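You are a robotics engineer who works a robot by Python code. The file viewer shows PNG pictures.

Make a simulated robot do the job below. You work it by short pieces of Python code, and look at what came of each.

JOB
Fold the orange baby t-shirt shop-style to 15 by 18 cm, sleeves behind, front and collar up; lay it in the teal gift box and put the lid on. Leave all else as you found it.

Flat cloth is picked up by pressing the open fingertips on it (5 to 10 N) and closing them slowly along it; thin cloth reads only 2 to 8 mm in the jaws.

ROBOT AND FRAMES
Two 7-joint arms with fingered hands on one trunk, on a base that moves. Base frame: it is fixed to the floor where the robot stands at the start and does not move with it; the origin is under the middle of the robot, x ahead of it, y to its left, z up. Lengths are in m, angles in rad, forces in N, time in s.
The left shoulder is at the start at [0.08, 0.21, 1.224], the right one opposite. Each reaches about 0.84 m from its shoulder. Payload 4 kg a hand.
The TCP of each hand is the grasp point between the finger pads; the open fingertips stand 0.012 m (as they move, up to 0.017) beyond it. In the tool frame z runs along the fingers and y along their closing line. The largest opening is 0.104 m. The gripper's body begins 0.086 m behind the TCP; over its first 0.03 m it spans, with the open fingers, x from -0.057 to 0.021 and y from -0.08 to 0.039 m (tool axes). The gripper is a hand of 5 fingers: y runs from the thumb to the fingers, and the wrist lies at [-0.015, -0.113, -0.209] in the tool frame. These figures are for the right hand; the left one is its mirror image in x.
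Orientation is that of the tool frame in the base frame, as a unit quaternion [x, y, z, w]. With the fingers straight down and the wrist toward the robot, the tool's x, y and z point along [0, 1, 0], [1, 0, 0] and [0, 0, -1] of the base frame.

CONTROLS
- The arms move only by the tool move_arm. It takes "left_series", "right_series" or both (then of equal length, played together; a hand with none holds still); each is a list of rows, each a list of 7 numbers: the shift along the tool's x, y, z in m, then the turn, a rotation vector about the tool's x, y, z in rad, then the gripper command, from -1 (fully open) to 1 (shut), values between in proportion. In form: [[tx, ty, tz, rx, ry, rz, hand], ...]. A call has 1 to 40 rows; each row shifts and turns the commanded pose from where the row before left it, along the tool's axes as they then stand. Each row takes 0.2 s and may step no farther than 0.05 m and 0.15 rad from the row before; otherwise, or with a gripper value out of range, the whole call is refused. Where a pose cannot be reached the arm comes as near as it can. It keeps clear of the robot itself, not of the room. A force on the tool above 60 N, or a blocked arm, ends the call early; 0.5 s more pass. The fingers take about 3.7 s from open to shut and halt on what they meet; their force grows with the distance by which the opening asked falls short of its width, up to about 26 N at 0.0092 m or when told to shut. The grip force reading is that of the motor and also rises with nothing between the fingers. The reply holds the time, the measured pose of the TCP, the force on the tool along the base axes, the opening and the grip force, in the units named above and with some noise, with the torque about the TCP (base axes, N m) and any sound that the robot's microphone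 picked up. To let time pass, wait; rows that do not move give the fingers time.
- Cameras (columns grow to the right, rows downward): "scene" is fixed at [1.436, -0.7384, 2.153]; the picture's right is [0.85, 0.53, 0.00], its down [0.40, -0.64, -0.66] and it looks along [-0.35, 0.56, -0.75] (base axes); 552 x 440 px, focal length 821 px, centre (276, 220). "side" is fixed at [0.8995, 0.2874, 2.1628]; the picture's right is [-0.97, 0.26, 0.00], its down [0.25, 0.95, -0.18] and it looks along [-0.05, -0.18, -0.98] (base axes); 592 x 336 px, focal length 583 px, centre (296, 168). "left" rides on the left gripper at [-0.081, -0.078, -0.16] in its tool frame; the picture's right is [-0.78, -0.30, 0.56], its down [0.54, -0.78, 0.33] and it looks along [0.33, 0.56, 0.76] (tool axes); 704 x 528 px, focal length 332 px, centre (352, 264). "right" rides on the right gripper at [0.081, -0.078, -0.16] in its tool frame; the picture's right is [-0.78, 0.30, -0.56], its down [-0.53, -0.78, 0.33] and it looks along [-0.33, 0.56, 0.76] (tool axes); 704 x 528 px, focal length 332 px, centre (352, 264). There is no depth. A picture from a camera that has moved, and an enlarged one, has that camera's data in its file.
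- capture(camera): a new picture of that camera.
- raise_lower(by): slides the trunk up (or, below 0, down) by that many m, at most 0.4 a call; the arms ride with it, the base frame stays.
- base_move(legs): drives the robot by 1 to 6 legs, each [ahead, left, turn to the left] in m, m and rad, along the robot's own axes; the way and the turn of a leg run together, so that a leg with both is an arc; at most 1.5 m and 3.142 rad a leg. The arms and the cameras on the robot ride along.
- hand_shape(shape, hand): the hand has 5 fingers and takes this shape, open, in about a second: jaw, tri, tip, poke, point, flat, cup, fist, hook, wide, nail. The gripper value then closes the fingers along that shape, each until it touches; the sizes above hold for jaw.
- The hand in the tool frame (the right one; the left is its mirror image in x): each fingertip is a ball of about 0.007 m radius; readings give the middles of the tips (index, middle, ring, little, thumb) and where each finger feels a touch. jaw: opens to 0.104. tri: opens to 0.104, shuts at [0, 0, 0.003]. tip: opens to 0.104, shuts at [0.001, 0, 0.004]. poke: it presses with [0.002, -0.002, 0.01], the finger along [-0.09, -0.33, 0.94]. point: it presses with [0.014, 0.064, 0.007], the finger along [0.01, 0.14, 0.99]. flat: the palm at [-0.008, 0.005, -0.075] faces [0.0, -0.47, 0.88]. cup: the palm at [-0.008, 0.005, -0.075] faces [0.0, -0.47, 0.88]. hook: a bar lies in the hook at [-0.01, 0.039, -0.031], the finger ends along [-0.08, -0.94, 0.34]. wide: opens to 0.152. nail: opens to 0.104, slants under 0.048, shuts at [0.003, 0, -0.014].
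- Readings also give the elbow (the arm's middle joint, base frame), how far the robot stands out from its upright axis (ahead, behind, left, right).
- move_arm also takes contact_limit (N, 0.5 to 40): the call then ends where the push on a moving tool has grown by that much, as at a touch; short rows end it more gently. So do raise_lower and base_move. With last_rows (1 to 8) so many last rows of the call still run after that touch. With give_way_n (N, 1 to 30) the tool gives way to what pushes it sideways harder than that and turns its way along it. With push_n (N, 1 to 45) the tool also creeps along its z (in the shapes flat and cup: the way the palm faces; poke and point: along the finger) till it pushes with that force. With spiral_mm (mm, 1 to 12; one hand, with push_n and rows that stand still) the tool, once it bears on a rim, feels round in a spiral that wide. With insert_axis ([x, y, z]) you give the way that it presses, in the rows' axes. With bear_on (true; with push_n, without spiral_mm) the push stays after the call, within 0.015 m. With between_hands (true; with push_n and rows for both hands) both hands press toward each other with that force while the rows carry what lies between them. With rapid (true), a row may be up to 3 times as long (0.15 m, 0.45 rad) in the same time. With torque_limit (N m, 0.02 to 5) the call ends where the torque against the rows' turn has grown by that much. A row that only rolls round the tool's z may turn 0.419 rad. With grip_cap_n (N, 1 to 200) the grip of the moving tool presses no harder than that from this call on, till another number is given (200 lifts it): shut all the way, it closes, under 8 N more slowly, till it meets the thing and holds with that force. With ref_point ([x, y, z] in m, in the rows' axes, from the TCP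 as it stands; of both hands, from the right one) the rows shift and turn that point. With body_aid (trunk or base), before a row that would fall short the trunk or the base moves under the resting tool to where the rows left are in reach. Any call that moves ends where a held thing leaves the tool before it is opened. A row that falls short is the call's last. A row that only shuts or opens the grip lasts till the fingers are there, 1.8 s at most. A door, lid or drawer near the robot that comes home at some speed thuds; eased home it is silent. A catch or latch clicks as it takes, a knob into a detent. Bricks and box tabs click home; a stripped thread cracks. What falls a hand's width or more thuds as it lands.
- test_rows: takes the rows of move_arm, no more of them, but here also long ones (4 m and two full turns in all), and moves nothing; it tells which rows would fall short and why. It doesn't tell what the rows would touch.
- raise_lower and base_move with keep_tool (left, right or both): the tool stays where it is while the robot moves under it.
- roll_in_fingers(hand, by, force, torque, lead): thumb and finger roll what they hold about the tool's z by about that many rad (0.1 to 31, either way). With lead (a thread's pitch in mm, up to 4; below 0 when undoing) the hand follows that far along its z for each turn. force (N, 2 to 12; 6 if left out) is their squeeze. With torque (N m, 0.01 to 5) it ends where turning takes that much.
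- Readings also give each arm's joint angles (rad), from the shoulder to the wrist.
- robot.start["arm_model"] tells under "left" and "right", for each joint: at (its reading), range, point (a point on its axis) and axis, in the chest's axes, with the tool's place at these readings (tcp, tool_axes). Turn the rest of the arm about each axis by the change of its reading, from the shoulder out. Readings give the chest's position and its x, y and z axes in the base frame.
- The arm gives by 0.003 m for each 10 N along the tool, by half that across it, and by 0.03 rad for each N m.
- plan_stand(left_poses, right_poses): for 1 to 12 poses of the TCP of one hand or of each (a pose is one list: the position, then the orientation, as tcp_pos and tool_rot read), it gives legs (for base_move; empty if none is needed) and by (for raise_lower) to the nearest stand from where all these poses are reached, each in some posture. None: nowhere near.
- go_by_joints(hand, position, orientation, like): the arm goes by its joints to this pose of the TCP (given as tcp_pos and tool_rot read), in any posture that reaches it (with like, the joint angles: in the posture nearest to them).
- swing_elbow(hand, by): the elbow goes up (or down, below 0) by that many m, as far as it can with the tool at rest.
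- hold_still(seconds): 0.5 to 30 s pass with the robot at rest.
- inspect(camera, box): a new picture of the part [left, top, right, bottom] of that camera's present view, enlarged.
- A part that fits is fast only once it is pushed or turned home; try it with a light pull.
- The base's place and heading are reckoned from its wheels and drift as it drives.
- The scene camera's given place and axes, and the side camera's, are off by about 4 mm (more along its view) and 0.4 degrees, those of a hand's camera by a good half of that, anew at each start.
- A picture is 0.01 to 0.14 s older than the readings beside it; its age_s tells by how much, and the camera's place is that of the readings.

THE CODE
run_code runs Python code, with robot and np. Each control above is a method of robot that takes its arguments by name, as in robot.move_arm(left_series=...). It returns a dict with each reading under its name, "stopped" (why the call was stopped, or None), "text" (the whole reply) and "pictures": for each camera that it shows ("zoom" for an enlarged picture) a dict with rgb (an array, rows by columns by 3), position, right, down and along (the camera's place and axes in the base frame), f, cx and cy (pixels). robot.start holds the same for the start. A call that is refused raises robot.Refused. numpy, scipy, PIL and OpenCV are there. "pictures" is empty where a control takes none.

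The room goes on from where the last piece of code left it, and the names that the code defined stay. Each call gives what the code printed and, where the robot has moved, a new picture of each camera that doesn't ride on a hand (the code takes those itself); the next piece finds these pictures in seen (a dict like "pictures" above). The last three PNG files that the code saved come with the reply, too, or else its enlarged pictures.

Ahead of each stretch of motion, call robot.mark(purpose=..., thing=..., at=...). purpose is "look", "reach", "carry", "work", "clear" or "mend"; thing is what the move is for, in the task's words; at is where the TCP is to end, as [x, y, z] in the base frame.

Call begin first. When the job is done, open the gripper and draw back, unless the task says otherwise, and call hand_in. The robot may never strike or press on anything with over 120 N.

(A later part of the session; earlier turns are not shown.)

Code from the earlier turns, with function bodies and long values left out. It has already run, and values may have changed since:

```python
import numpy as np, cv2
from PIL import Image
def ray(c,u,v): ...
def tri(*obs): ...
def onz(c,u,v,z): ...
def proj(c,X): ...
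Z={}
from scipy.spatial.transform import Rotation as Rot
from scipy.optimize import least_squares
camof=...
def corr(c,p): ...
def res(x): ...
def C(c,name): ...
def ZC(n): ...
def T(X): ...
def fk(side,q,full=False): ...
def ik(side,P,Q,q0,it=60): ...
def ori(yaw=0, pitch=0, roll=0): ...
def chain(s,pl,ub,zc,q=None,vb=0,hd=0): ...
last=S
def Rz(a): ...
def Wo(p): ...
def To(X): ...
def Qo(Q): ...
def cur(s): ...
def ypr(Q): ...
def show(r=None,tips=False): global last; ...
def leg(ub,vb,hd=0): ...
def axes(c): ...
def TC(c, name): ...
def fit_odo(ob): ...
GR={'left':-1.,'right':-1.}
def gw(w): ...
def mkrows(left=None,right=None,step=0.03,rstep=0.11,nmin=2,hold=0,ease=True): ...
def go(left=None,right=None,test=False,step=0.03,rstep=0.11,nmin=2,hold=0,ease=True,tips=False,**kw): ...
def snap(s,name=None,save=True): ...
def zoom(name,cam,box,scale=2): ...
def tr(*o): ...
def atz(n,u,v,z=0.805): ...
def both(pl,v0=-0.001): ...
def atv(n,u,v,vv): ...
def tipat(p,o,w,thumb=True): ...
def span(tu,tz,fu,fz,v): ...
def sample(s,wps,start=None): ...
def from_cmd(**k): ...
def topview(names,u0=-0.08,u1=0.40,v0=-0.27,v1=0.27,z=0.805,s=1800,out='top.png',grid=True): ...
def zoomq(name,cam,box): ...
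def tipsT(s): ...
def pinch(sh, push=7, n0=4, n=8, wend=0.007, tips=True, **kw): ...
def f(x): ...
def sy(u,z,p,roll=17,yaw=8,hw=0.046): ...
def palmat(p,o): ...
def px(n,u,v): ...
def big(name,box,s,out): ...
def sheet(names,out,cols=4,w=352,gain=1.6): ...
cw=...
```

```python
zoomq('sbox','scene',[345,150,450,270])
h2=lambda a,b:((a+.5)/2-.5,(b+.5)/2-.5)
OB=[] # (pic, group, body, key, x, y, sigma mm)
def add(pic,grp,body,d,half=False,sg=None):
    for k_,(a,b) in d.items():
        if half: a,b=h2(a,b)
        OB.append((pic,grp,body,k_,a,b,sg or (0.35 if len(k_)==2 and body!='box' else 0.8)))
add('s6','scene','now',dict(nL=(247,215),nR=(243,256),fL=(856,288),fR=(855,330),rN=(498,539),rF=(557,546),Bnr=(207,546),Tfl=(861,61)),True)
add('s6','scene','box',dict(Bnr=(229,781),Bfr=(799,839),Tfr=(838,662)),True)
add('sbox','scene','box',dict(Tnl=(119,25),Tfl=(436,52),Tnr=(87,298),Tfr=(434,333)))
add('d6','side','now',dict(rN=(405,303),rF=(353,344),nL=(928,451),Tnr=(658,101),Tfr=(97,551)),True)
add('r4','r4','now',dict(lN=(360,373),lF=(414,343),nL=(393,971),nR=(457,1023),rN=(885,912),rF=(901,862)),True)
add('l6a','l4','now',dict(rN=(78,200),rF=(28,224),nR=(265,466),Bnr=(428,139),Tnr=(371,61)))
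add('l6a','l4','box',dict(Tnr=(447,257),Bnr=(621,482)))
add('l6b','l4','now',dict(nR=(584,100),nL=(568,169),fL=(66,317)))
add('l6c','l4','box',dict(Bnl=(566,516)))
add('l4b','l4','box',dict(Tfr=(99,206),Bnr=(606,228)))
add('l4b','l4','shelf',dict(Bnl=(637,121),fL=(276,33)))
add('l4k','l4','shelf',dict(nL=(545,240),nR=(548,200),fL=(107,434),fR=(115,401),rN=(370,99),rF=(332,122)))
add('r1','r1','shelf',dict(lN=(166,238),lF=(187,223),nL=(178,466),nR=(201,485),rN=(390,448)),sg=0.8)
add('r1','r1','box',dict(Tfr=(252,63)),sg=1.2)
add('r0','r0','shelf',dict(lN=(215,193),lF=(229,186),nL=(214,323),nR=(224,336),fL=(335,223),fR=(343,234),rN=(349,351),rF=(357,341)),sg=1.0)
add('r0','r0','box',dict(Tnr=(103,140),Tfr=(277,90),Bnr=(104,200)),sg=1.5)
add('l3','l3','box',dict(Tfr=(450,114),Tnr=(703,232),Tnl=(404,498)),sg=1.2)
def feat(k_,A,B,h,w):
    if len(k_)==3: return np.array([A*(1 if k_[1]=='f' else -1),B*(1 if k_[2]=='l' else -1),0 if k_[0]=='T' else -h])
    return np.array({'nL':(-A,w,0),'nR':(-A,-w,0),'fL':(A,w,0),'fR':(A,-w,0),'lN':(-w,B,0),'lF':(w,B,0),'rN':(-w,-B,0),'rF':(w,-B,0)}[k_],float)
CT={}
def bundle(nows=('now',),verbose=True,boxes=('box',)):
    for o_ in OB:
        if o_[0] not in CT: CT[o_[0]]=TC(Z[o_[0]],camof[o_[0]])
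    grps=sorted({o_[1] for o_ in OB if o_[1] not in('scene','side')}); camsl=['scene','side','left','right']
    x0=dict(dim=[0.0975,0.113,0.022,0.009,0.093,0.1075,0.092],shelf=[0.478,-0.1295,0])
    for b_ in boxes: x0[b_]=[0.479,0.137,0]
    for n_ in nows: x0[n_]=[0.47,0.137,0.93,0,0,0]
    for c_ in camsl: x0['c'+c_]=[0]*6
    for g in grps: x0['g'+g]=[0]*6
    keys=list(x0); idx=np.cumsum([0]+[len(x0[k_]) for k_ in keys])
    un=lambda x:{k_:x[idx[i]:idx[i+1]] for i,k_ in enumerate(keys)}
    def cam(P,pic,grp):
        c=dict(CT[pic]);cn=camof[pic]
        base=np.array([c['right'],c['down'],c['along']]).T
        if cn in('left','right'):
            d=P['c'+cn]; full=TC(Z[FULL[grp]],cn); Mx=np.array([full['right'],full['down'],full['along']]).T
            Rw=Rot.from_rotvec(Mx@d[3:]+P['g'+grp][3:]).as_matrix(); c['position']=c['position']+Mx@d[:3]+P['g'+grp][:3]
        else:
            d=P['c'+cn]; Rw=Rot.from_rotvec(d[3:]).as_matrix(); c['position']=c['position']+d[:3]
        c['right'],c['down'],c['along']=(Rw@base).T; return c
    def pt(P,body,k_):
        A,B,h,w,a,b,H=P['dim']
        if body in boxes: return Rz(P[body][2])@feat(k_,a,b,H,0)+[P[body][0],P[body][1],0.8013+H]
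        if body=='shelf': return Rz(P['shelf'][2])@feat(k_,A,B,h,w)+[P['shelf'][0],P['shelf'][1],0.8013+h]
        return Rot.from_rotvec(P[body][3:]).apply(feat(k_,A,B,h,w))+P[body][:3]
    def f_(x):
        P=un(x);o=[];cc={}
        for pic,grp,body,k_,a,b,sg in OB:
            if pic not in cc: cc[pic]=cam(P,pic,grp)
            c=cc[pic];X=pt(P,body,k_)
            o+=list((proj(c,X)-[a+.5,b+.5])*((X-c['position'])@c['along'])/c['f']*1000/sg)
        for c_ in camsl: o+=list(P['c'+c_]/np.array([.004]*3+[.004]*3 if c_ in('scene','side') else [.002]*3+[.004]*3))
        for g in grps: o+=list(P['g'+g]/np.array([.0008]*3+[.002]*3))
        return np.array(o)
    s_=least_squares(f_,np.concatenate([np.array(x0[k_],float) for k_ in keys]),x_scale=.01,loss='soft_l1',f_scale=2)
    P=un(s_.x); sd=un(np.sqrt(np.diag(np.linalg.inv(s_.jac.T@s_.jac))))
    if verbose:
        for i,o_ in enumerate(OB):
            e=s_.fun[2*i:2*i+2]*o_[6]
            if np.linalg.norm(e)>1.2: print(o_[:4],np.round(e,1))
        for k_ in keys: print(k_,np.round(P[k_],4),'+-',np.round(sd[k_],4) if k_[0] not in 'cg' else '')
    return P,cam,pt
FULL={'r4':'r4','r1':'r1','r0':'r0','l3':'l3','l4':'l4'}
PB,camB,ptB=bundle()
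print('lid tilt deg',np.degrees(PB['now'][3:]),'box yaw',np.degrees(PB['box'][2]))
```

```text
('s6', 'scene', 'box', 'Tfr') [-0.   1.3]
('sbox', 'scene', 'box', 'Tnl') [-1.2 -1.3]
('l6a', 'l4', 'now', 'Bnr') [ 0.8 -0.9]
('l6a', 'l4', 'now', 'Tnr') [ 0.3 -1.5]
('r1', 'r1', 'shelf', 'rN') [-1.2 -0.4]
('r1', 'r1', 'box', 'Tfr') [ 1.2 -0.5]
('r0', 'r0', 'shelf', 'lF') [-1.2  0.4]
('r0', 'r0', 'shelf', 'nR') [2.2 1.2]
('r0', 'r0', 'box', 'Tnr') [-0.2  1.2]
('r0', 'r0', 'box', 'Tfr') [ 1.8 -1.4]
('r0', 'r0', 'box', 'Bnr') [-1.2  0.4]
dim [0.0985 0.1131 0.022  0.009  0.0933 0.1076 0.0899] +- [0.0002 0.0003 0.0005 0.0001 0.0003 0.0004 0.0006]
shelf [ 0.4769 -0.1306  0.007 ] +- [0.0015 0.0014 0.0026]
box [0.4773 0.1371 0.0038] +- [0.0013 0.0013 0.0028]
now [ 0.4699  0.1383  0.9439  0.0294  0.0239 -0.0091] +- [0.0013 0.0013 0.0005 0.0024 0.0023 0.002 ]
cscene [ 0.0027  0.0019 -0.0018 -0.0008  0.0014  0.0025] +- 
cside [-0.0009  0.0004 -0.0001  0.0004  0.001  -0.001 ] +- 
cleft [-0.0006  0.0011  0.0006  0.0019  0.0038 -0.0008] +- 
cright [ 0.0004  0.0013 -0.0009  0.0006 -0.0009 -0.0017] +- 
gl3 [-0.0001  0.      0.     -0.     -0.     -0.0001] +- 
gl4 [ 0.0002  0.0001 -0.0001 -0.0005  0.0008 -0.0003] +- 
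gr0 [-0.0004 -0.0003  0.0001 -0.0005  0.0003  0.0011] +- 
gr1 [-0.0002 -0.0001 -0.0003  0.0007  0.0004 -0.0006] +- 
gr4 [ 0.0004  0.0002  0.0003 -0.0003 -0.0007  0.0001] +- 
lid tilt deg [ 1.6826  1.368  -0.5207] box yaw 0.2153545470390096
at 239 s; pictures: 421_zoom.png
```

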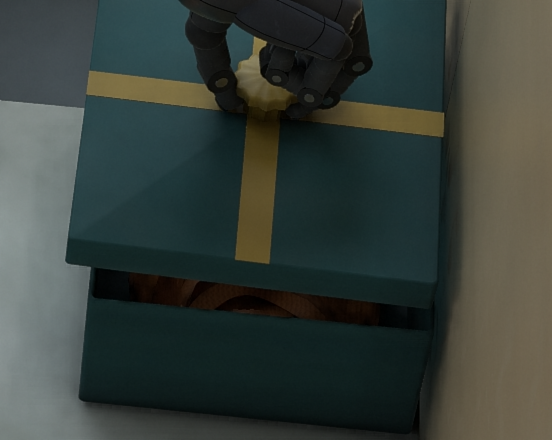

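```python
def lid_goal(P,now,z,du=-0.0006,box='box'):
    p,Q=cur('right'); Rc=Rz(P[box][2])@Rot.from_rotvec(P[now][3:]).as_matrix().T
    pn=np.array([P[box][0]+du,P[box][1],z])+Rc@(p-P[now][:3])
    return pn,Rc@Q
pn,Qn=lid_goal(PB,'now',0.9195); print(pn,ypr(Qn))
```

```text
[0.4756 0.1366 0.9297] [15.6  0.9 -2. ]
at 239 s; pictures: none, as the robot has not moved
```

```python
robot.mark(purpose='carry',thing='lid of the teal gift box',at=Wo(pn).tolist())
r=go(right=[(pn+[-0.0015,0,0.012],Qn),(pn,Qn)],step=0.008,hold=2,tips=True)
snap('right','r5',save=False)
zoom('l7a','left',[270,55,410,160],1); zoom('l7b','left',[200,125,360,245],1)
zoomq('s7','scene',[330,135,460,275]); zoomq('d7','side',[160,245,320,336])
big('s7',(0,0,552,440),2,'a.png')
```

```text
t 240.1 stopped None | base [-0.1345  0.1041] -9.7 chest z 1.2248
  left [0.2793 0.2988 0.9747] [-57.9  -0.1  -0.1] F [-0.7 -0.3  2.6] w 0.0812 gf 0.2 q [ 1.49  0.73 -1.15  2.08  1.25 -1.68 -0.54]
      [[-0.0057, 0.0467, 0.0039], [0.0109, 0.0469, 0.0049], [0.028, 0.047, 0.0004], [0.0436, 0.0479, -0.0136], [-0.001, -0.0474, 0.0035]]
  right [0.4759 0.1363 0.9298] [15.8  0.9 -2.1] F [-0.6  0.6 -1. ] w 0.0248 gf 16.1 q [-0.81  0.93  0.41  1.   -0.37 -1.21 -0.01]
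      [[0.0091, 0.017, 0.0032], [-0.0091, 0.0152, 0.0031], [-0.0247, -0.0035, -0.0656], [-0.0374, -0.0062, -0.0705], [0.0013, -0.0192, 0.0019]]
   ['left_mean force: [-0.5, -0.5, 2.58]', 'right_mean force: [-0.83, 0.22, -1.16]', 'right_touch: [[0.0082, 0.0183, -0.0031], [-0.008, 0.0122, 0.0023], -, -, [0.001, -0.0176, -0.0028]]', "right joints allow a turn about the tool's z of: [1.222, -1.222]"]
at 240 s; pictures: scene, side, l7a.png, l7b.png, a.png
```

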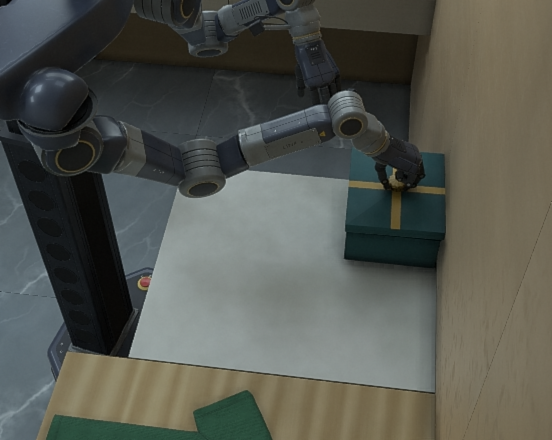

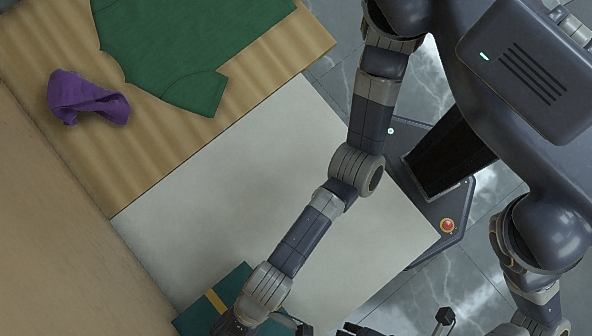

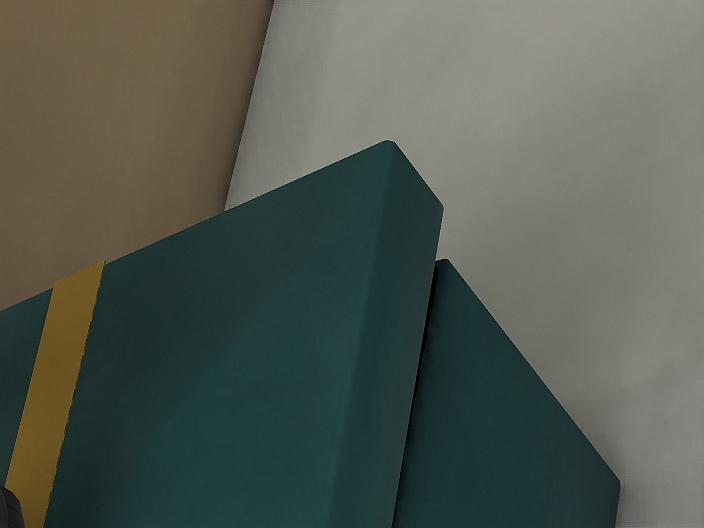

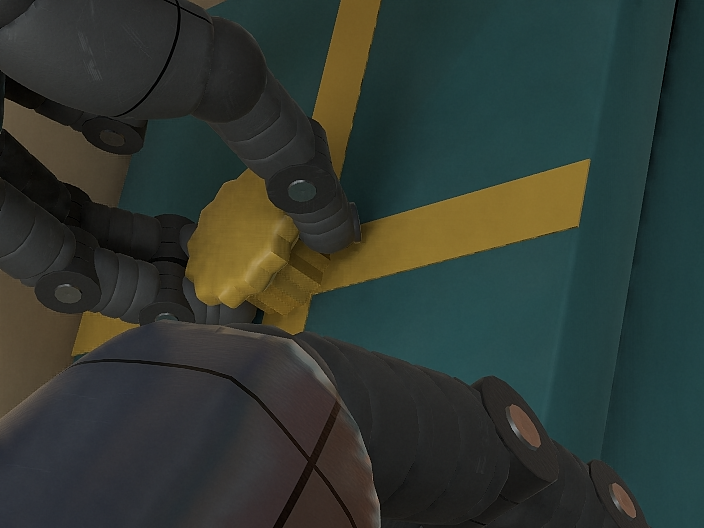

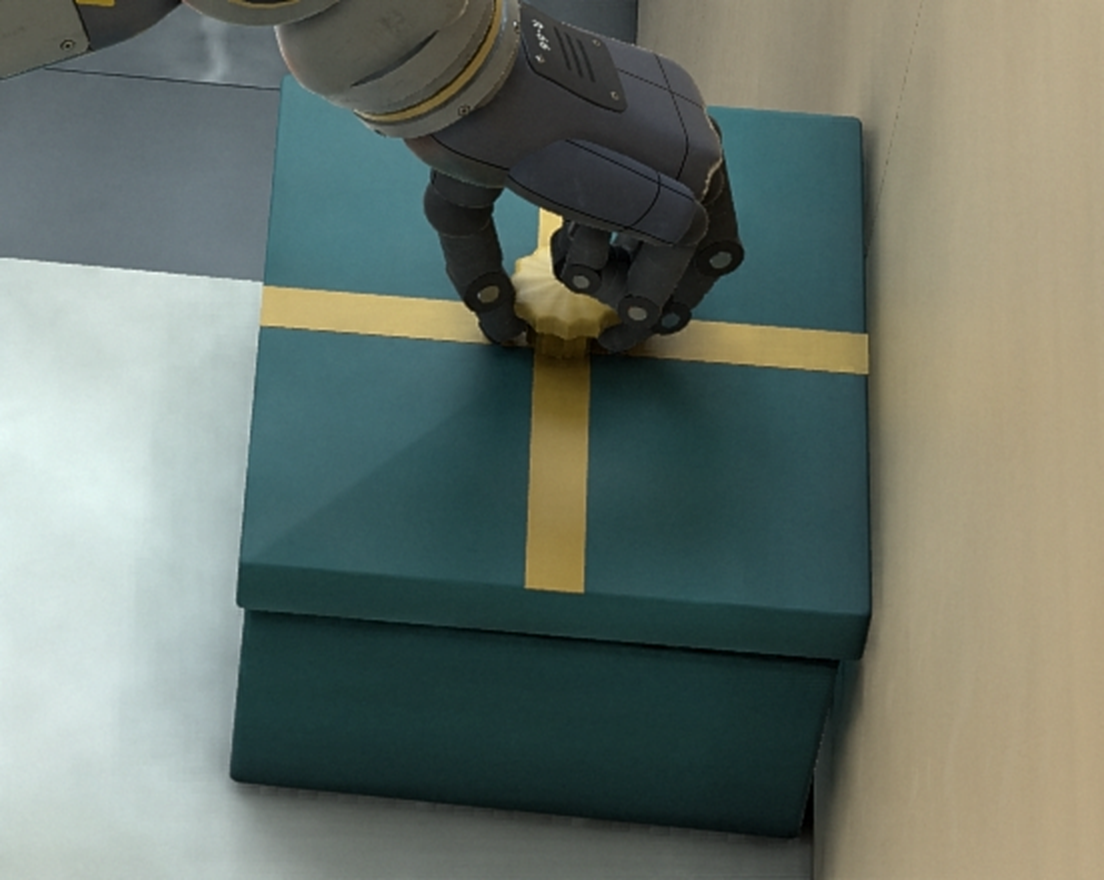

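```python
add('s7','scene','n2',dict(nL=(263,285),nR=(260,325),fL=(868,334),fR=(869,375),rN=(525,588),rF=(584,593),Bnr=(236,607),Bfr=(861,660),Tfl=(862,117)),True)
add('l7a','l4','n2',dict(rN=(105,260),rF=(54,282),Bnr=(444,207),Tnr=(392,139)))
add('l7b','l4','n2',dict(nR=(589,159),nL=(579,226),fL=(72,356)))
PB,camB,ptB=bundle(nows=('now','n2'))
print('lid tilt deg',np.degrees(PB['n2'][3:]),'box yaw',np.degrees(PB['box'][2]))
c=camB(PB,'l7a','l4')
print('wall line',[onz(c,a+.5,b+.5,0.8013) for a,b in [(274,0),(225,208)]])
print(lid_goal(PB,'n2',PB['n2'][2],0)[0]-cur('right')[0])
```

```text
('s6', 'scene', 'box', 'Tfr') [-0.1  1.3]
('sbox', 'scene', 'box', 'Tnl') [-1.2 -1.5]
('l6a', 'l4', 'now', 'Tnr') [ 0.2 -1.5]
('r1', 'r1', 'shelf', 'rN') [-1.2 -0.3]
('r1', 'r1', 'box', 'Tfr') [ 1.3 -0.5]
('r0', 'r0', 'shelf', 'lF') [-1.2  0.4]
('r0', 'r0', 'shelf', 'nR') [2.2 1.2]
('r0', 'r0', 'box', 'Tnr') [-0.1  1.2]
('r0', 'r0', 'box', 'Tfr') [ 2.  -1.5]
('l7a', 'l4', 'n2', 'Bnr') [ 0.6 -1.1]
('l7a', 'l4', 'n2', 'Tnr') [ 0.4 -1.5]
dim [0.0984 0.1132 0.0219 0.009  0.0933 0.1076 0.0898] +- [0.0002 0.0002 0.0004 0.0001 0.0003 0.0004 0.0006]
shelf [ 0.4768 -0.1308  0.0073] +- [0.0015 0.0014 0.0025]
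box [0.4773 0.1369 0.0038] +- [0.0013 0.0013 0.0028]
now [ 0.4699  0.1381  0.9439  0.0294  0.0235 -0.0089] +- [0.0013 0.0013 0.0005 0.0024 0.0023 0.002 ]
n2 [ 0.4772  0.136   0.9199 -0.0179 -0.0062  0.0171] +- [0.0013 0.0013 0.0005 0.0028 0.0024 0.0022]
cscene [ 0.0028  0.0029 -0.0013 -0.0015  0.0012  0.0028] +- 
cside [-0.0009  0.0003 -0.      0.0003  0.001  -0.0013] +- 
cleft [-0.0006  0.0009  0.0004  0.0015  0.004  -0.0005] +- 
cright [ 0.0005  0.0014 -0.0009  0.0003 -0.0011 -0.0018] +- 
gl3 [-0.0001  0.     -0.     -0.     -0.     -0.0001] +- 
gl4 [ 0.0001  0.0001  0.     -0.0003  0.0008 -0.0003] +- 
gr0 [-0.0004 -0.0002  0.     -0.0005  0.0004  0.001 ] +- 
gr1 [-0.0002 -0.0001 -0.0003  0.0007  0.0005 -0.0006] +- 
gr4 [ 0.0005  0.0002  0.0003 -0.0004 -0.0007  0.0001] +- 
lid tilt deg [-1.0233 -0.3576  0.9771] box yaw 0.21631558434771017
wall line [array([ 0.577 , -0.2502,  0.8013]), array([ 0.5758, -0.1469,  0.8013])]
[0.0001 0.0008 0.    ]
at 240 s; pictures: none, as the robot has not moved
```

```python
def rib(c):
    a=cv2.GaussianBlur(c['rgb'].astype(np.float32),(0,0),1.0); return ((a[...,0]+a[...,1])/2-a[...,2])/(a.sum(-1)/3+10)
snap('right','r6',save=False); zoomq('s8','scene',[330,135,460,275]); zoomq('l8a','left',[270,55,410,160])
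def dif(a,b): return np.clip(np.dstack([rib(Z[a]),rib(Z[b]),rib(Z[b])])*200+60,0,255).astype(np.uint8)
Image.fromarray(np.hstack([dif('r4','r5'),dif('r5','r6')])).save('a.png')
Image.fromarray(dif('s7','s8')).save('b.png'); Image.fromarray(dif('l7a','l8a')).save('c.png')
```

```text
at 240 s; pictures: a.png, b.png, c.png
```

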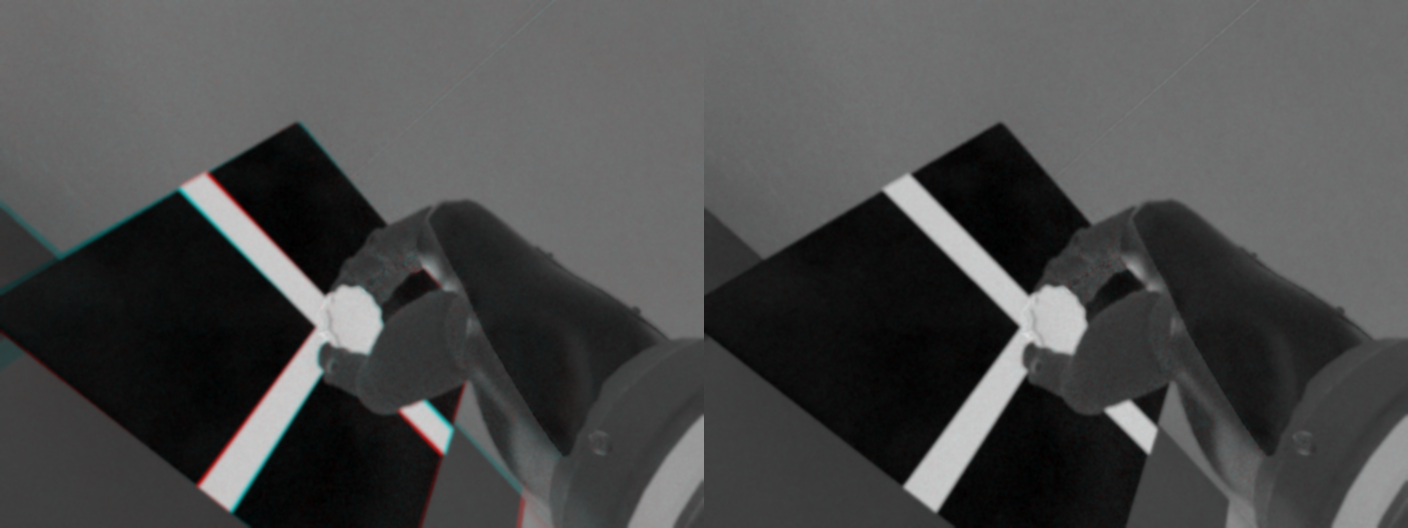

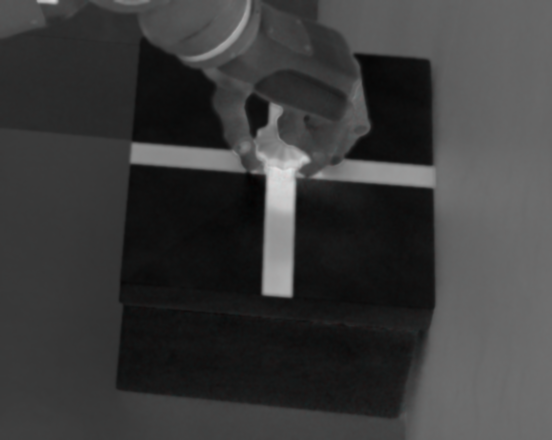

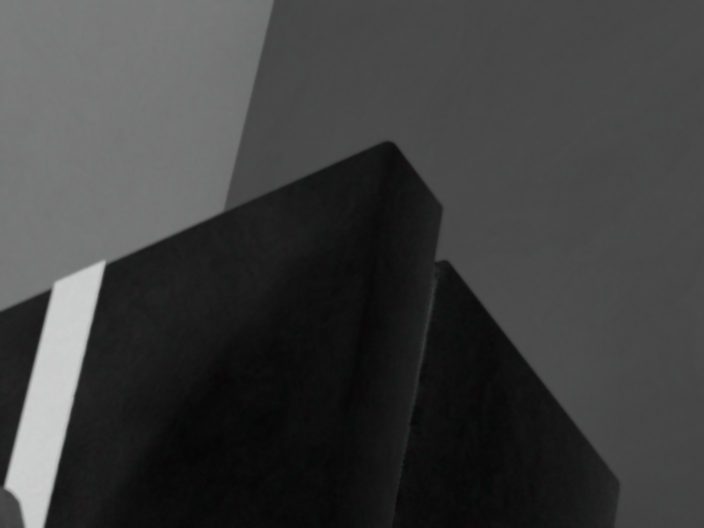

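```python
zoom('sw','scene',[390,255,490,400],1); zoom('dw','side',[100,205,200,330],1)
for n,cn in [('sw','scene'),('dw','side')]:
    CT[n]=TC(Z[n],cn); c=camB(PB,n,cn); a=Z[n]['rgb'].astype(np.float32)
    us=np.arange(0.56,0.595,0.0002)
    for v_ in [-0.24,-0.2,-0.16,-0.12,-0.08,-0.04,0.0]:
        prof=[]
        for dv in np.linspace(-0.008,0.008,17):
            q_=np.array([proj(c,[u_,v_+dv,0.8013]) for u_ in us])-.5
            prof.append(cv2.remap(a,q_[None,:,0].astype(np.float32),q_[None,:,1].astype(np.float32),cv2.INTER_LINEAR)[0])
        prof=np.mean(prof,0); s_=(prof[:,0]-prof[:,2])/(prof.sum(1)+1); g=np.gradient(np.convolve(s_,np.ones(5)/5,'same'))[5:-5]
        print(n,v_,round(us[5+np.argmax(g)],4))
for k_ in ['Bfl','Bfr','Bnl','Bnr']: print(k_,ptB(PB,'n2',k_),ptB(PB,'box','T'+k_[1:]))
```

```text
sw -0.24 0.5772
sw -0.2 0.577
sw -0.16 0.5766
sw -0.12 0.5764
sw -0.08 0.5762
sw -0.04 0.576
sw 0.0 0.5758
dw -0.24 0.5768
dw -0.2 0.5766
dw -0.16 0.5766
dw -0.12 0.5764
dw -0.08 0.5762
dw -0.04 0.5762
dw 0.0 0.576
Bfl [0.5738 0.2504 0.8965] [0.5702 0.2449 0.8911]
Bfr [0.5777 0.0241 0.9006] [0.571  0.0296 0.8911]
Bnl [0.3771 0.247  0.8953] [0.3836 0.2442 0.8911]
Bnr [0.3809 0.0208 0.8994] [0.3844 0.0289 0.8911]
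at 240 s; pictures: sw.png, dw.png
```

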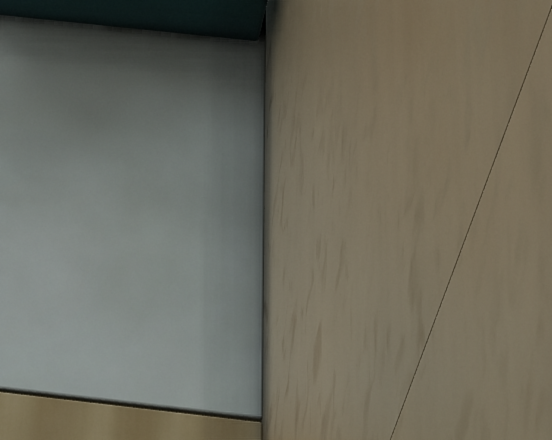

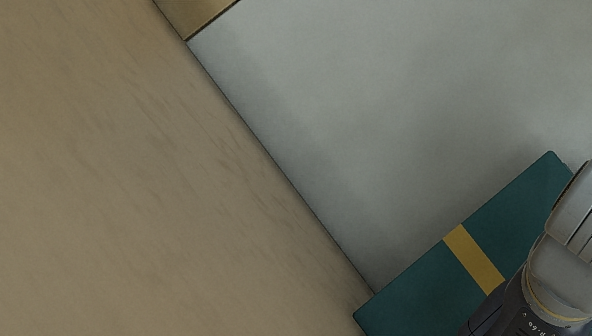

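```python
pn,Qn=lid_goal(PB,'n2',PB['n2'][2]-0.0015,0); print(pn,ypr(Qn))
robot.mark(purpose='carry',thing='lid of the teal gift box',at=Wo(pn+[0,0,-0.013]).tolist())
r=go(right=[(pn,Qn),(pn+[0,0,-0.013],Qn)],step=0.003,rstep=0.008,contact_limit=6,tips=True)
snap('right','r7',save=False)
zoom('l9a','left',[270,55,410,160],1); zoom('l9b','left',[200,125,360,245],1)
zoomq('s9','scene',[330,135,460,275])
big('s9',(0,0,552,440),2,'a.png')
```

```text
[0.476  0.1371 0.9283] [15.   0.8 -1. ]
t 242.2 stopped None | base [-0.1345  0.1041] -9.7 chest z 1.2248
  left [0.2794 0.2987 0.9746] [-57.9  -0.1  -0.1] F [-0.6 -0.4  2.6] w 0.0812 gf 0.0 q [ 1.49  0.73 -1.15  2.08  1.25 -1.68 -0.54]
      [[-0.0057, 0.0467, 0.0039], [0.0109, 0.0469, 0.0049], [0.028, 0.047, 0.0004], [0.0436, 0.0479, -0.0136], [-0.001, -0.0474, 0.0035]]
  right [0.4758 0.1371 0.9157] [15.   0.8 -1. ] F [-2.1  0.5 -0.5] w 0.0247 gf 15.8 q [-0.8   0.91  0.42  0.99 -0.36 -1.18  0.01]
      [[0.0088, 0.0167, 0.0032], [-0.0092, 0.0162, 0.0034], [-0.0247, -0.0035, -0.0656], [-0.0374, -0.0062, -0.0705], [0.0003, -0.0199, 0.002]]
   ['right_touch: [[0.007, 0.0174, -0.003], [-0.0069, 0.0115, 0.0016], -, -, [0.001, -0.0176, -0.0036]]', "right joints allow a turn about the tool's z of: [1.222, -1.222]"]
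at 242 s; pictures: scene, side, l9a.png, l9b.png, a.png
```

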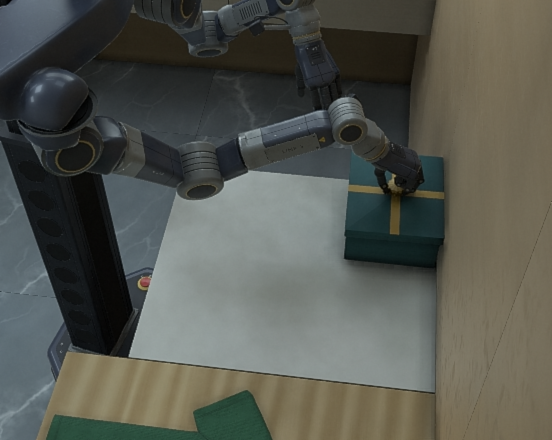

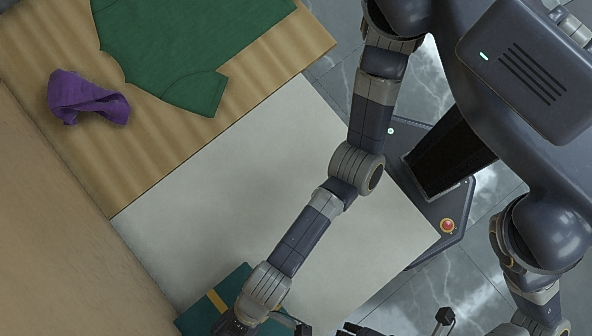

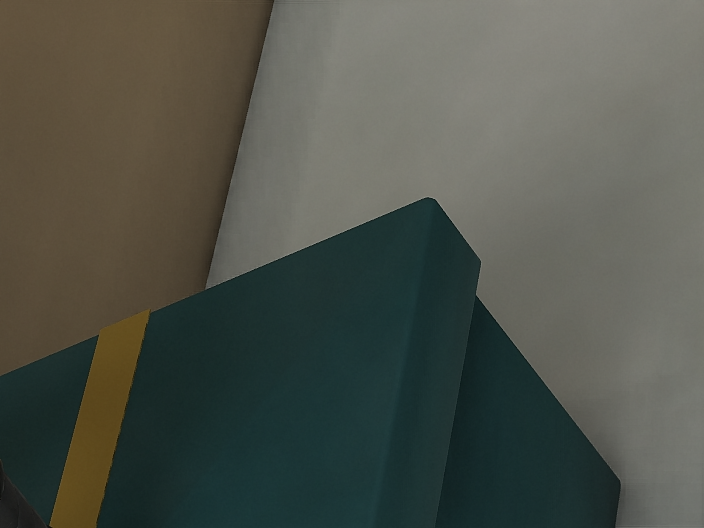

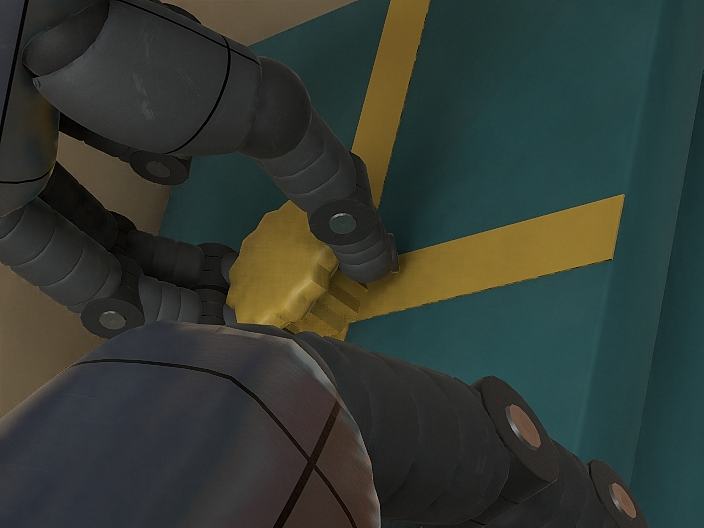

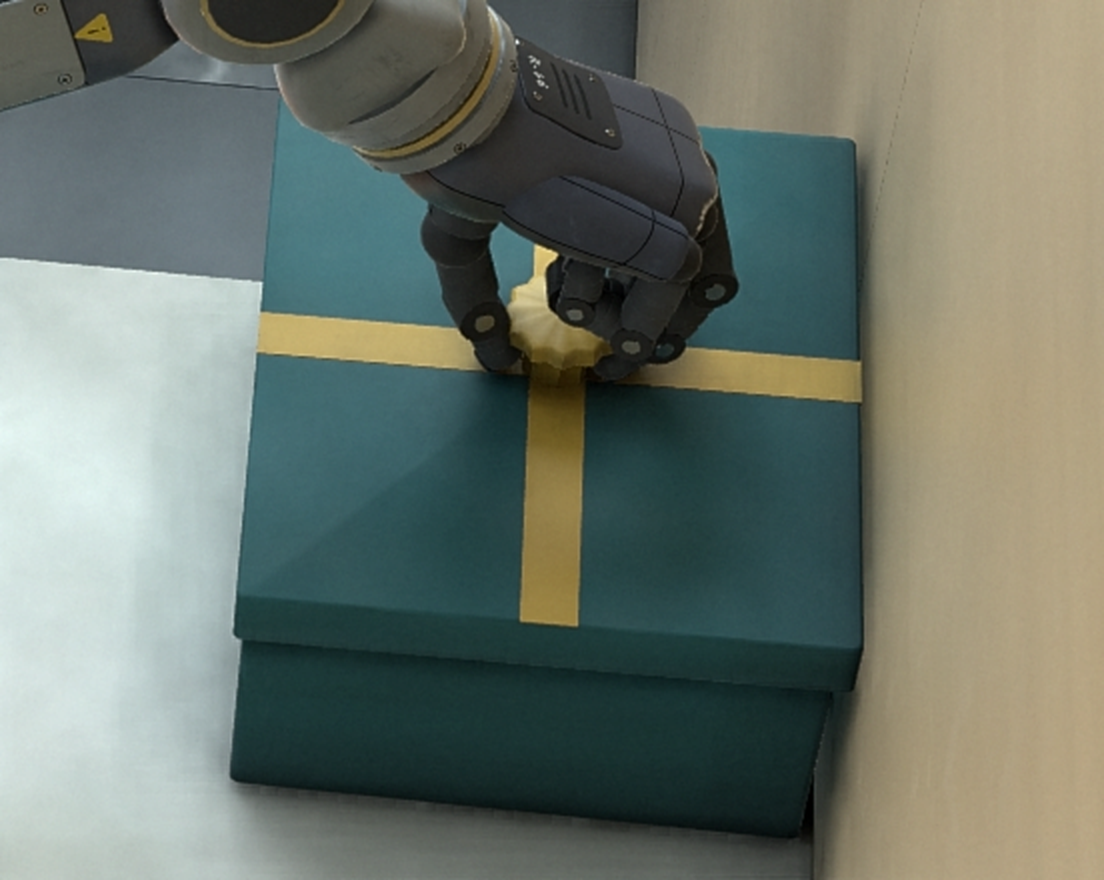

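```python
add('s9','scene','n3',dict(nL=(260,312),nR=(257,352),fL=(861,361),fR=(862,403),rN=(520,621),rF=(579,626),Bnr=(233,637),Bfr=(854,692),Tfl=(855,139)),True)
add('l9a','l4','n3',dict(rN=(150,309),rF=(100,331),Bnr=(482,262),Tnr=(433,196)))
add('l9b','l4','n3',dict(nR=(624,194),nL=(612,259)))
PB,camB,ptB=bundle(nows=('now','n2','n3'),verbose=False)
print(PB['n3'],np.degrees(PB['n3'][3:]),PB['box'])
for k_ in ['Bfl','Bfr','Bnl','Bnr']: print(k_,ptB(PB,'n3',k_),ptB(PB,'box','T'+k_[1:]))
```

```text
[ 0.4772  0.1369  0.9058  0.0125 -0.0032  0.0195] [ 0.7169 -0.1826  1.1156] [0.4773 0.1369 0.004 ]
Bfl [0.5734 0.2522 0.8857] [0.5702 0.245  0.891 ]
Bfr [0.5778 0.026  0.8829] [0.5711 0.0296 0.891 ]
Bnl [0.3767 0.2484 0.885 ] [0.3836 0.2442 0.891 ]
Bnr [0.3811 0.0222 0.8822] [0.3844 0.0289 0.891 ]
at 242 s; pictures: none, as the robot has not moved
```

```python
p_,Q_=cur('right')
robot.mark(purpose='work',thing='lid of the teal gift box',at=Wo([p_[0],p_[1],0.902]).tolist())
r=go(right=[((p_[0],p_[1],0.907),(14.3,0.6,-1.2)),((p_[0],p_[1],0.895),(14.3,0.6,-1.2))],step=0.003,contact_limit=12,tips=True)
print(r['text'][-400:])
zoom('l10a','left',[270,55,410,160],1); zoom('l10b','left',[200,125,360,245],1)
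zoomq('s10','scene',[330,135,460,275])
big('s10',(0,0,552,440),2,'a.png')
```

```text
t 244.5 stopped stopped in row 9 (right hand): the force on the tool changed by as much as was asked; the commanded pose now lies on the row's line, as far along as the tool got | base [-0.1344  0.1042] -9.7 chest z 1.2247
  left [0.2792 0.2988 0.9747] [-57.9  -0.1  -0.1] F [-1.3  0.1  2.5] w 0.0812 gf 0.0 q [ 1.49  0.73 -1.15  2.08  1.25 -1.68 -0.54]
      [[-0.0057, 0.0467, 0.0039], [0.0109, 0.0469, 0.0049], [0.028, 0.047, 0.0004], [0.0436, 0.0479, -0.0136], [-0.001, -0.0474, 0.0035]]
  right [0.4767 0.138  0.9053] [14.5  0.5 -1.1] F [-0.7  0.2  1.9] w 0.0248 gf 16.2 q [-0.8   0.91  0.41  0.96 -0.37 -1.16  0.03]
      [[0.0088, 0.0167, 0.0032], [-0.0096, 0.0152, 0.0029], [-0.0247, -0.0035, -0.0656], [-0.0374, -0.0062, -0.0705], [0.0003, -0.0199, 0.002]]
   ['right_touch: [[0.0075, 0.018, -0.0039], [-0.0074, 0.0121, 0.0021], -, -, [0.0006, -0.0191, -0.0011]]', "right joints allow a turn about the tool's z of: [1.047, -1.222]", "stopped in row 9 (right hand): the force on the tool changed by as much as was asked; the commanded pose now lies on the row's line, as far along as the tool got"]
ft (down, up): [-0.6, 0.24]
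robot x, y, heading: [0.4894, 0.0912, 0.247]
stands out: [0.65, 0.27, 0.48, 0.3]
chest position: [0.4935, 0.095, 1.2247]
chest axes: [[0.9701, 0.2427, -0.0018], [-0.2427, 0.9701, -0.0016], [0.0014, 0.002, 1.0]]
stopped in row 9 (right hand): the force on the tool changed by as much as was asked; the commanded pose now lies on the row's line, as far along as the tool got
at 244 s; pictures: scene, side, l10a.png, l10b.png, a.png
```

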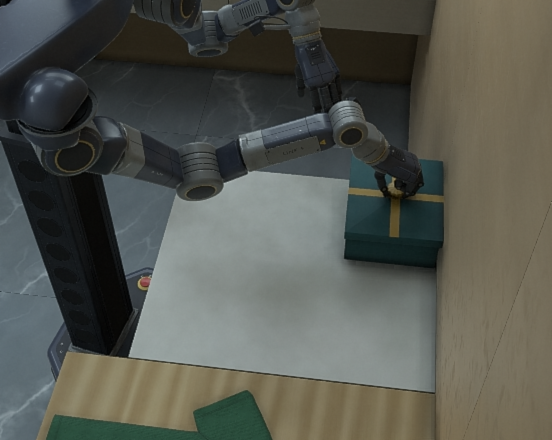

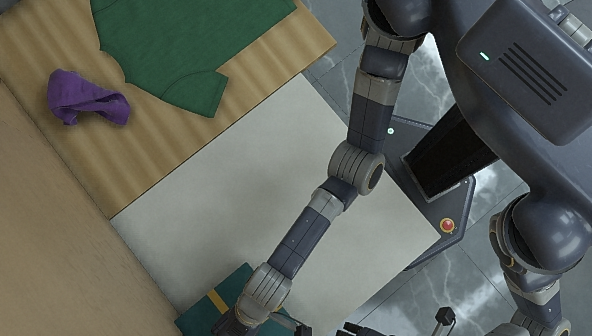

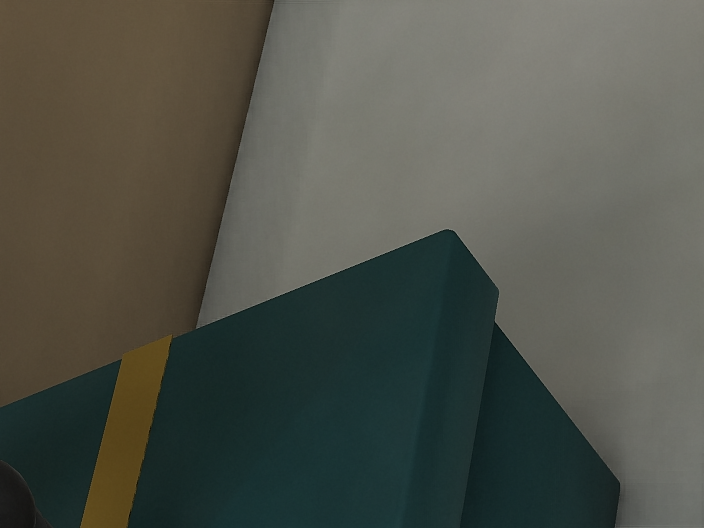

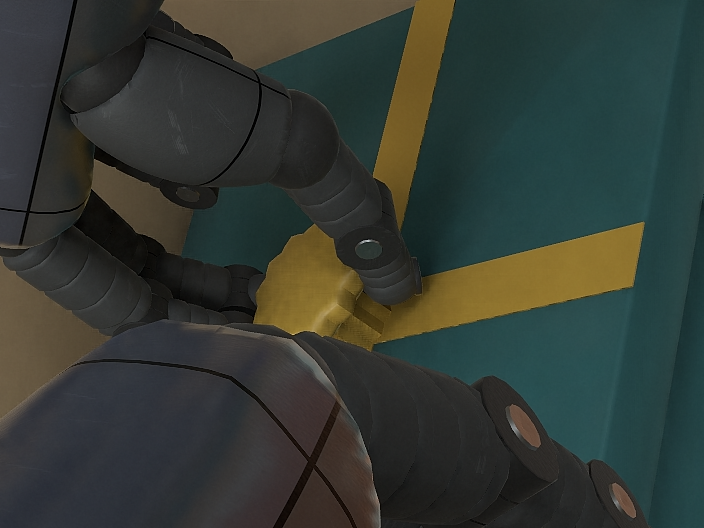

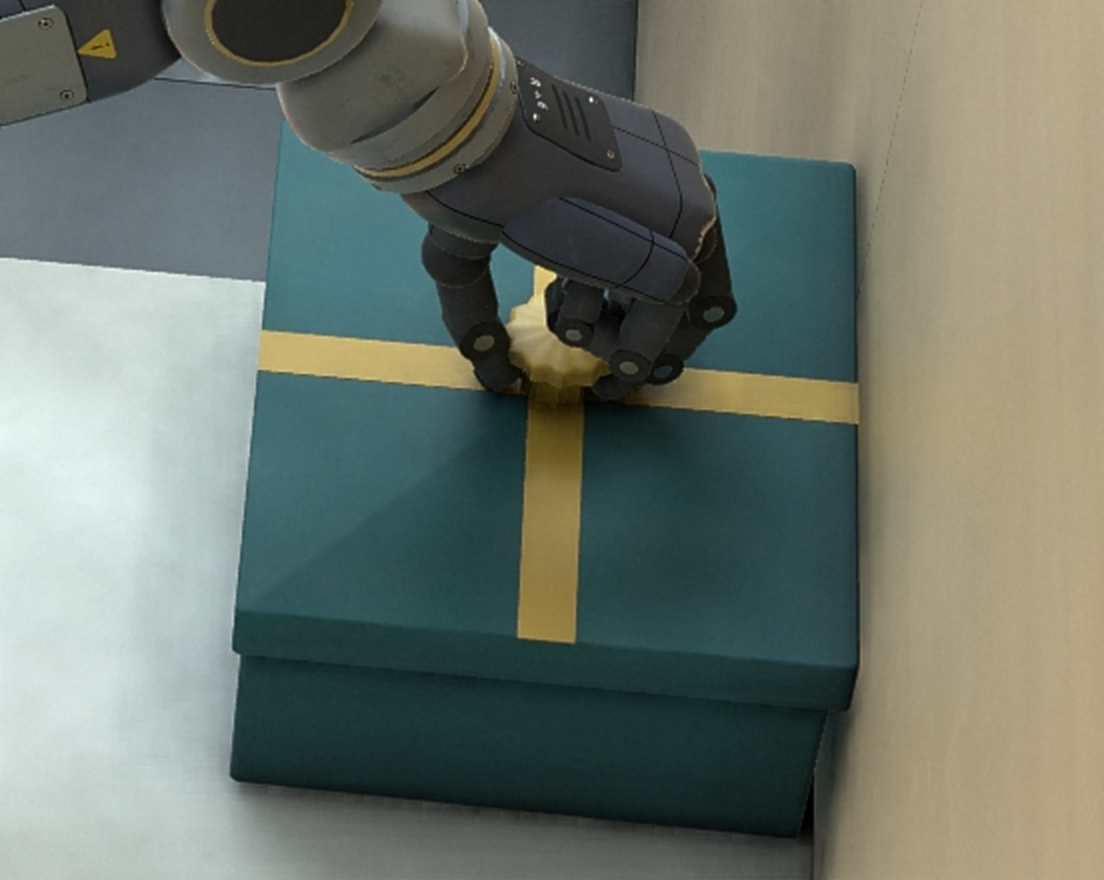

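```python
add('s10','scene','n4',dict(nL=(261,330),nR=(258,370),fL=(858,383),fR=(859,425),rN=(517,638),rF=(575,643),Bnr=(232,652),Bfr=(849,711),Tfl=(854,164)),True)
add('l10a','l4','n4',dict(rN=(172,335),rF=(123,355),Bnr=(499,290),Tnr=(452,228)))
add('l10b','l4','n4',dict(nR=(644,222),nL=(633,287)))
PB,camB,ptB=bundle(nows=('now','n2','n3','n4'),verbose=False)
print(PB['n4'],np.degrees(PB['n4'][3:]),PB['box'],PB['dim'])
for k_ in ['Tfl','Tfr','Tnl','Tnr']: print(k_,ptB(PB,'n4',k_),ptB(PB,'box',k_))
```

```text
[ 0.478   0.1376  0.8954  0.0007 -0.001   0.0126] [ 0.0405 -0.0546  0.723 ] [0.4774 0.1369 0.0041] [0.0983 0.1131 0.0218 0.009  0.0934 0.1077 0.0897]
Tfl [0.5749 0.252  0.8956] [0.5703 0.245  0.891 ]
Tfr [0.5777 0.0257 0.8954] [0.5712 0.0296 0.891 ]
Tnl [0.3782 0.2495 0.8954] [0.3835 0.2443 0.891 ]
Tnr [0.3811 0.0232 0.8952] [0.3844 0.0288 0.891 ]
at 244 s; pictures: none, as the robot has not moved
```

```python
robot.mark(purpose='work',thing='lid of the teal gift box',at=last['right_tcp_pos'])
r=robot.move_arm(right_series=[[0,0,0,0,0,0,1.0]]*6,push_n=20); show(r,True)
zoomq('s11','scene',[330,135,460,275]); zoomq('l11a','left',[270,55,410,160])
Image.fromarray(np.hstack([dif('s10','s11'),dif('l10a','l11a')[:440]])).save('a.png')
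```

```text
t 245.8 stopped None | base [-0.1345  0.1041] -9.7 chest z 1.2249
  left [0.2778 0.2984 0.9751] [-57.9  -0.    0. ] F [-1.1  0.   2. ] w 0.0812 gf 0.0 q [ 1.49  0.73 -1.15  2.07  1.25 -1.67 -0.54]
      [[-0.0057, 0.0467, 0.0039], [0.0109, 0.0469, 0.0049], [0.028, 0.047, 0.0004], [0.0436, 0.0479, -0.0136], [-0.001, -0.0474, 0.0035]]
  right [0.4765 0.1379 0.904 ] [14.3  0.7 -0.9] F [-3.6 -2.3 19.8] w 0.025 gf 16.1 q [-0.8   0.91  0.41  0.95 -0.37 -1.14  0.03]
      [[0.0088, 0.0167, 0.0032], [-0.0095, 0.0162, 0.0031], [-0.0247, -0.0035, -0.0656], [-0.0374, -0.0062, -0.0705], [0.0006, -0.0186, 0.0025]]
   ['left_mean force: [-0.96, -0.24, 2.09]', 'right_mean force: [-1.35, -1.99, 14.74]', 'right_touch: [[0.0076, 0.0171, -0.0017], [-0.0075, 0.0125, 0.0028], -, -, [0.003, -0.0204, 0.0055]]', "right joints allow a turn about the tool's z of: [1.047, -1.222]"]
at 246 s; pictures: scene, side, a.png
```

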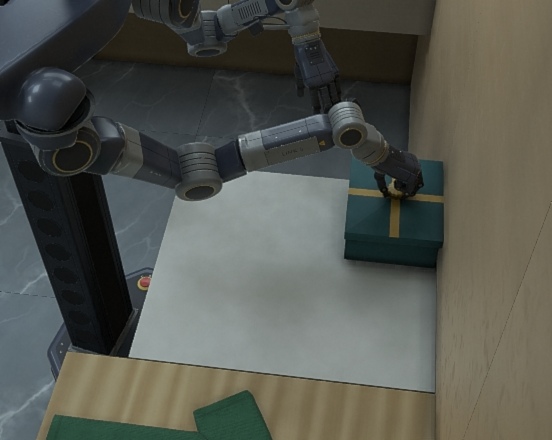

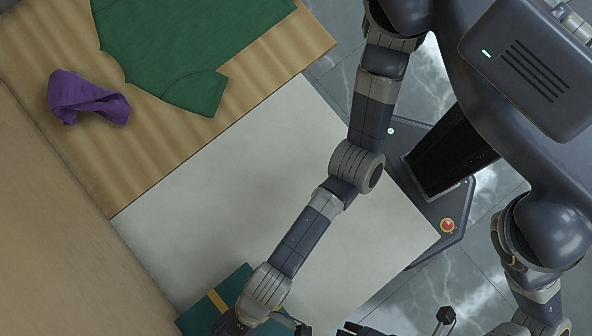

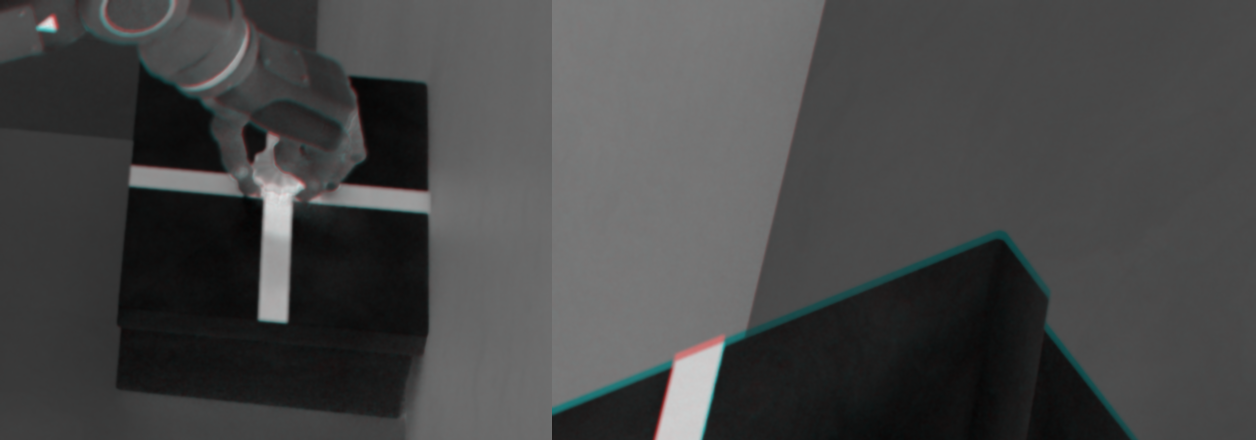

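```python
fin=(0.29,-0.08,1.0)
robot.mark(purpose='clear',thing='lid of the teal gift box',at=Wo(fin).tolist())
r=robot.move_arm(right_series=[[0,0,-0.003,0,0,0,gw(0.03)],[0,0,0,0,0,0,gw(0.064)]]); GR['right']=gw(0.064); show(r,True)
```

```text
t 248.1 stopped None | base [-0.1346  0.104 ] -9.7 chest z 1.2249
  left [0.2776 0.2984 0.9753] [-57.9  -0.    0. ] F [-0.9 -0.7  1.3] w 0.0812 gf 0.1 q [ 1.48  0.73 -1.15  2.07  1.25 -1.67 -0.54]
      [[-0.0057, 0.0467, 0.0039], [0.0109, 0.0469, 0.0049], [0.028, 0.047, 0.0004], [0.0436, 0.0479, -0.0136], [-0.001, -0.0474, 0.0035]]
  right [0.4744 0.1379 0.9047] [14.  -0.2 -1.1] F [-3.1  0.2 13.5] w 0.0504 gf 0.1 q [-0.8   0.92  0.41  0.94 -0.38 -1.16  0.04]
      [[0.0077, 0.0284, 0.0031], [-0.008, 0.0294, 0.002], [-0.025, -0.0064, -0.0606], [-0.0363, -0.0078, -0.0669], [0.0, -0.0339, 0.004]]
   ['right_touch: [-, -, -, -, [0.0025, -0.0385, 0.0119]]', "right joints allow a turn about the tool's z of: [1.047, -1.222]"]
at 248 s; pictures: scene, side
```

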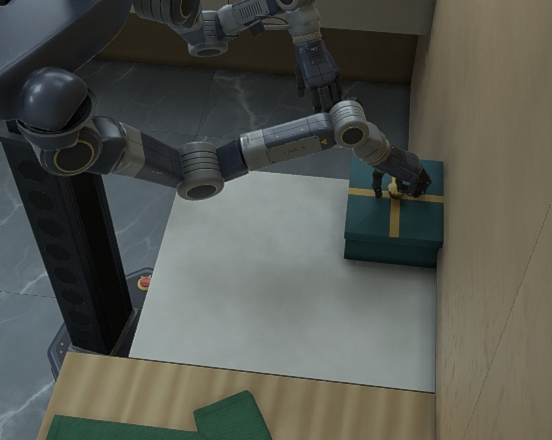

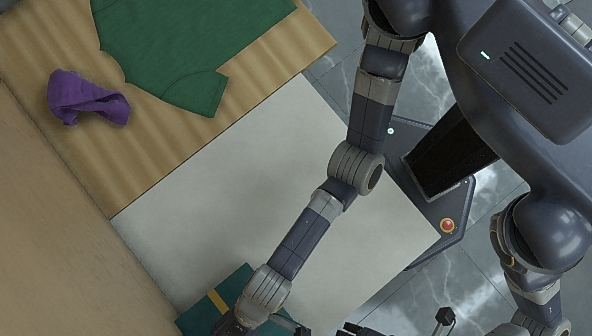

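```python
rw=[((0.4755,0.138,0.912),(14,0,-1),gw(0.075)),((0.476,0.138,0.925),(14,0,-1),gw(0.09)),((0.470,0.132,0.962),(14,0,0),-1),((0.40,0.04,0.995),(14,0,0),-1),(fin,(14,0,0),-1)]
pl_,_=cur('left')
lw=[(pl_,None,None),(pl_,None,None),(pl_+[-0.01,0.003,0.003],(-57,0,0),gw(0.09)),((0.245,0.31,0.985),(-53,0,0),-1),((0.22,0.32,0.99),(-50,0,0),-1)]
rows=mkrows(lw,rw,step=0.028)
# slow first rows so that the fingers clear the bow's cap
pre=[[0,0,-0.003,0,0,0,gw(0.07)],[0,0,-0.003,0,0,0,gw(0.075)]]
GR['right']=gw(0.075); rows=mkrows(lw,rw,step=0.028)
rows['right_series']=pre+rows['right_series']; rows['left_series']=[[0,0,0,0,0,0,GR['left']]]*2+rows['left_series']
t_=robot.test_rows(**rows)['text']; print(t_[:200])
if t_.startswith('every row'):
    r=robot.move_arm(**rows); GR['left']=GR['right']=-1; show(r,True)
    snap('left','lE'); snap('right','rE'); zoomq('sE','scene',[330,135,460,275]); big('sE',(0,0,552,440),2,'a.png')
```

```text
every row is in reach
left fingertips at the last pose, as now bent (base frame): [[0.767, 0.406, 0.985], [0.775, 0.421, 0.985], [0.782, 0.437, 0.989], [0.79, 0.45, 1.003], [0.685, 0.453, 0.986]]
righ
t 252.3 stopped None | base [-0.1345  0.1041] -9.7 chest z 1.225
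  left [0.2213 0.3201 0.9894] [-49.8  -0.1   0.2] F [-0.1 -1.8  1. ] w 0.0997 gf 0.0 q [ 1.76  0.62 -1.15  2.29  1.26 -1.82 -0.48]
      [[-0.0063, 0.059, 0.0026], [0.0122, 0.0582, 0.0035], [0.0278, 0.0588, 0.0001], [0.0429, 0.0573, -0.0196], [0.0002, -0.0605, 0.0006]]
  right [ 0.2912 -0.0813  0.9935] [14.4  0.9 -0.1] F [-0.5 -0.4 -1.6] w 0.0979 gf 0.0 q [-0.65  0.52  0.6   2.08 -0.04 -1.89 -0.43]
      [[0.0084, 0.0568, 0.0027], [-0.009, 0.059, 0.0047], [-0.0253, -0.0075, -0.0555], [-0.0359, -0.0084, -0.0615], [0.0004, -0.0591, 0.0027]]
   ["left joints allow a turn about the tool's z of: [3.491, -0.524]", "right joints allow a turn about the tool's z of: [3.665, -0.349]"]
at 255 s; pictures: scene, side, lE.png, rE.png, a.png
```

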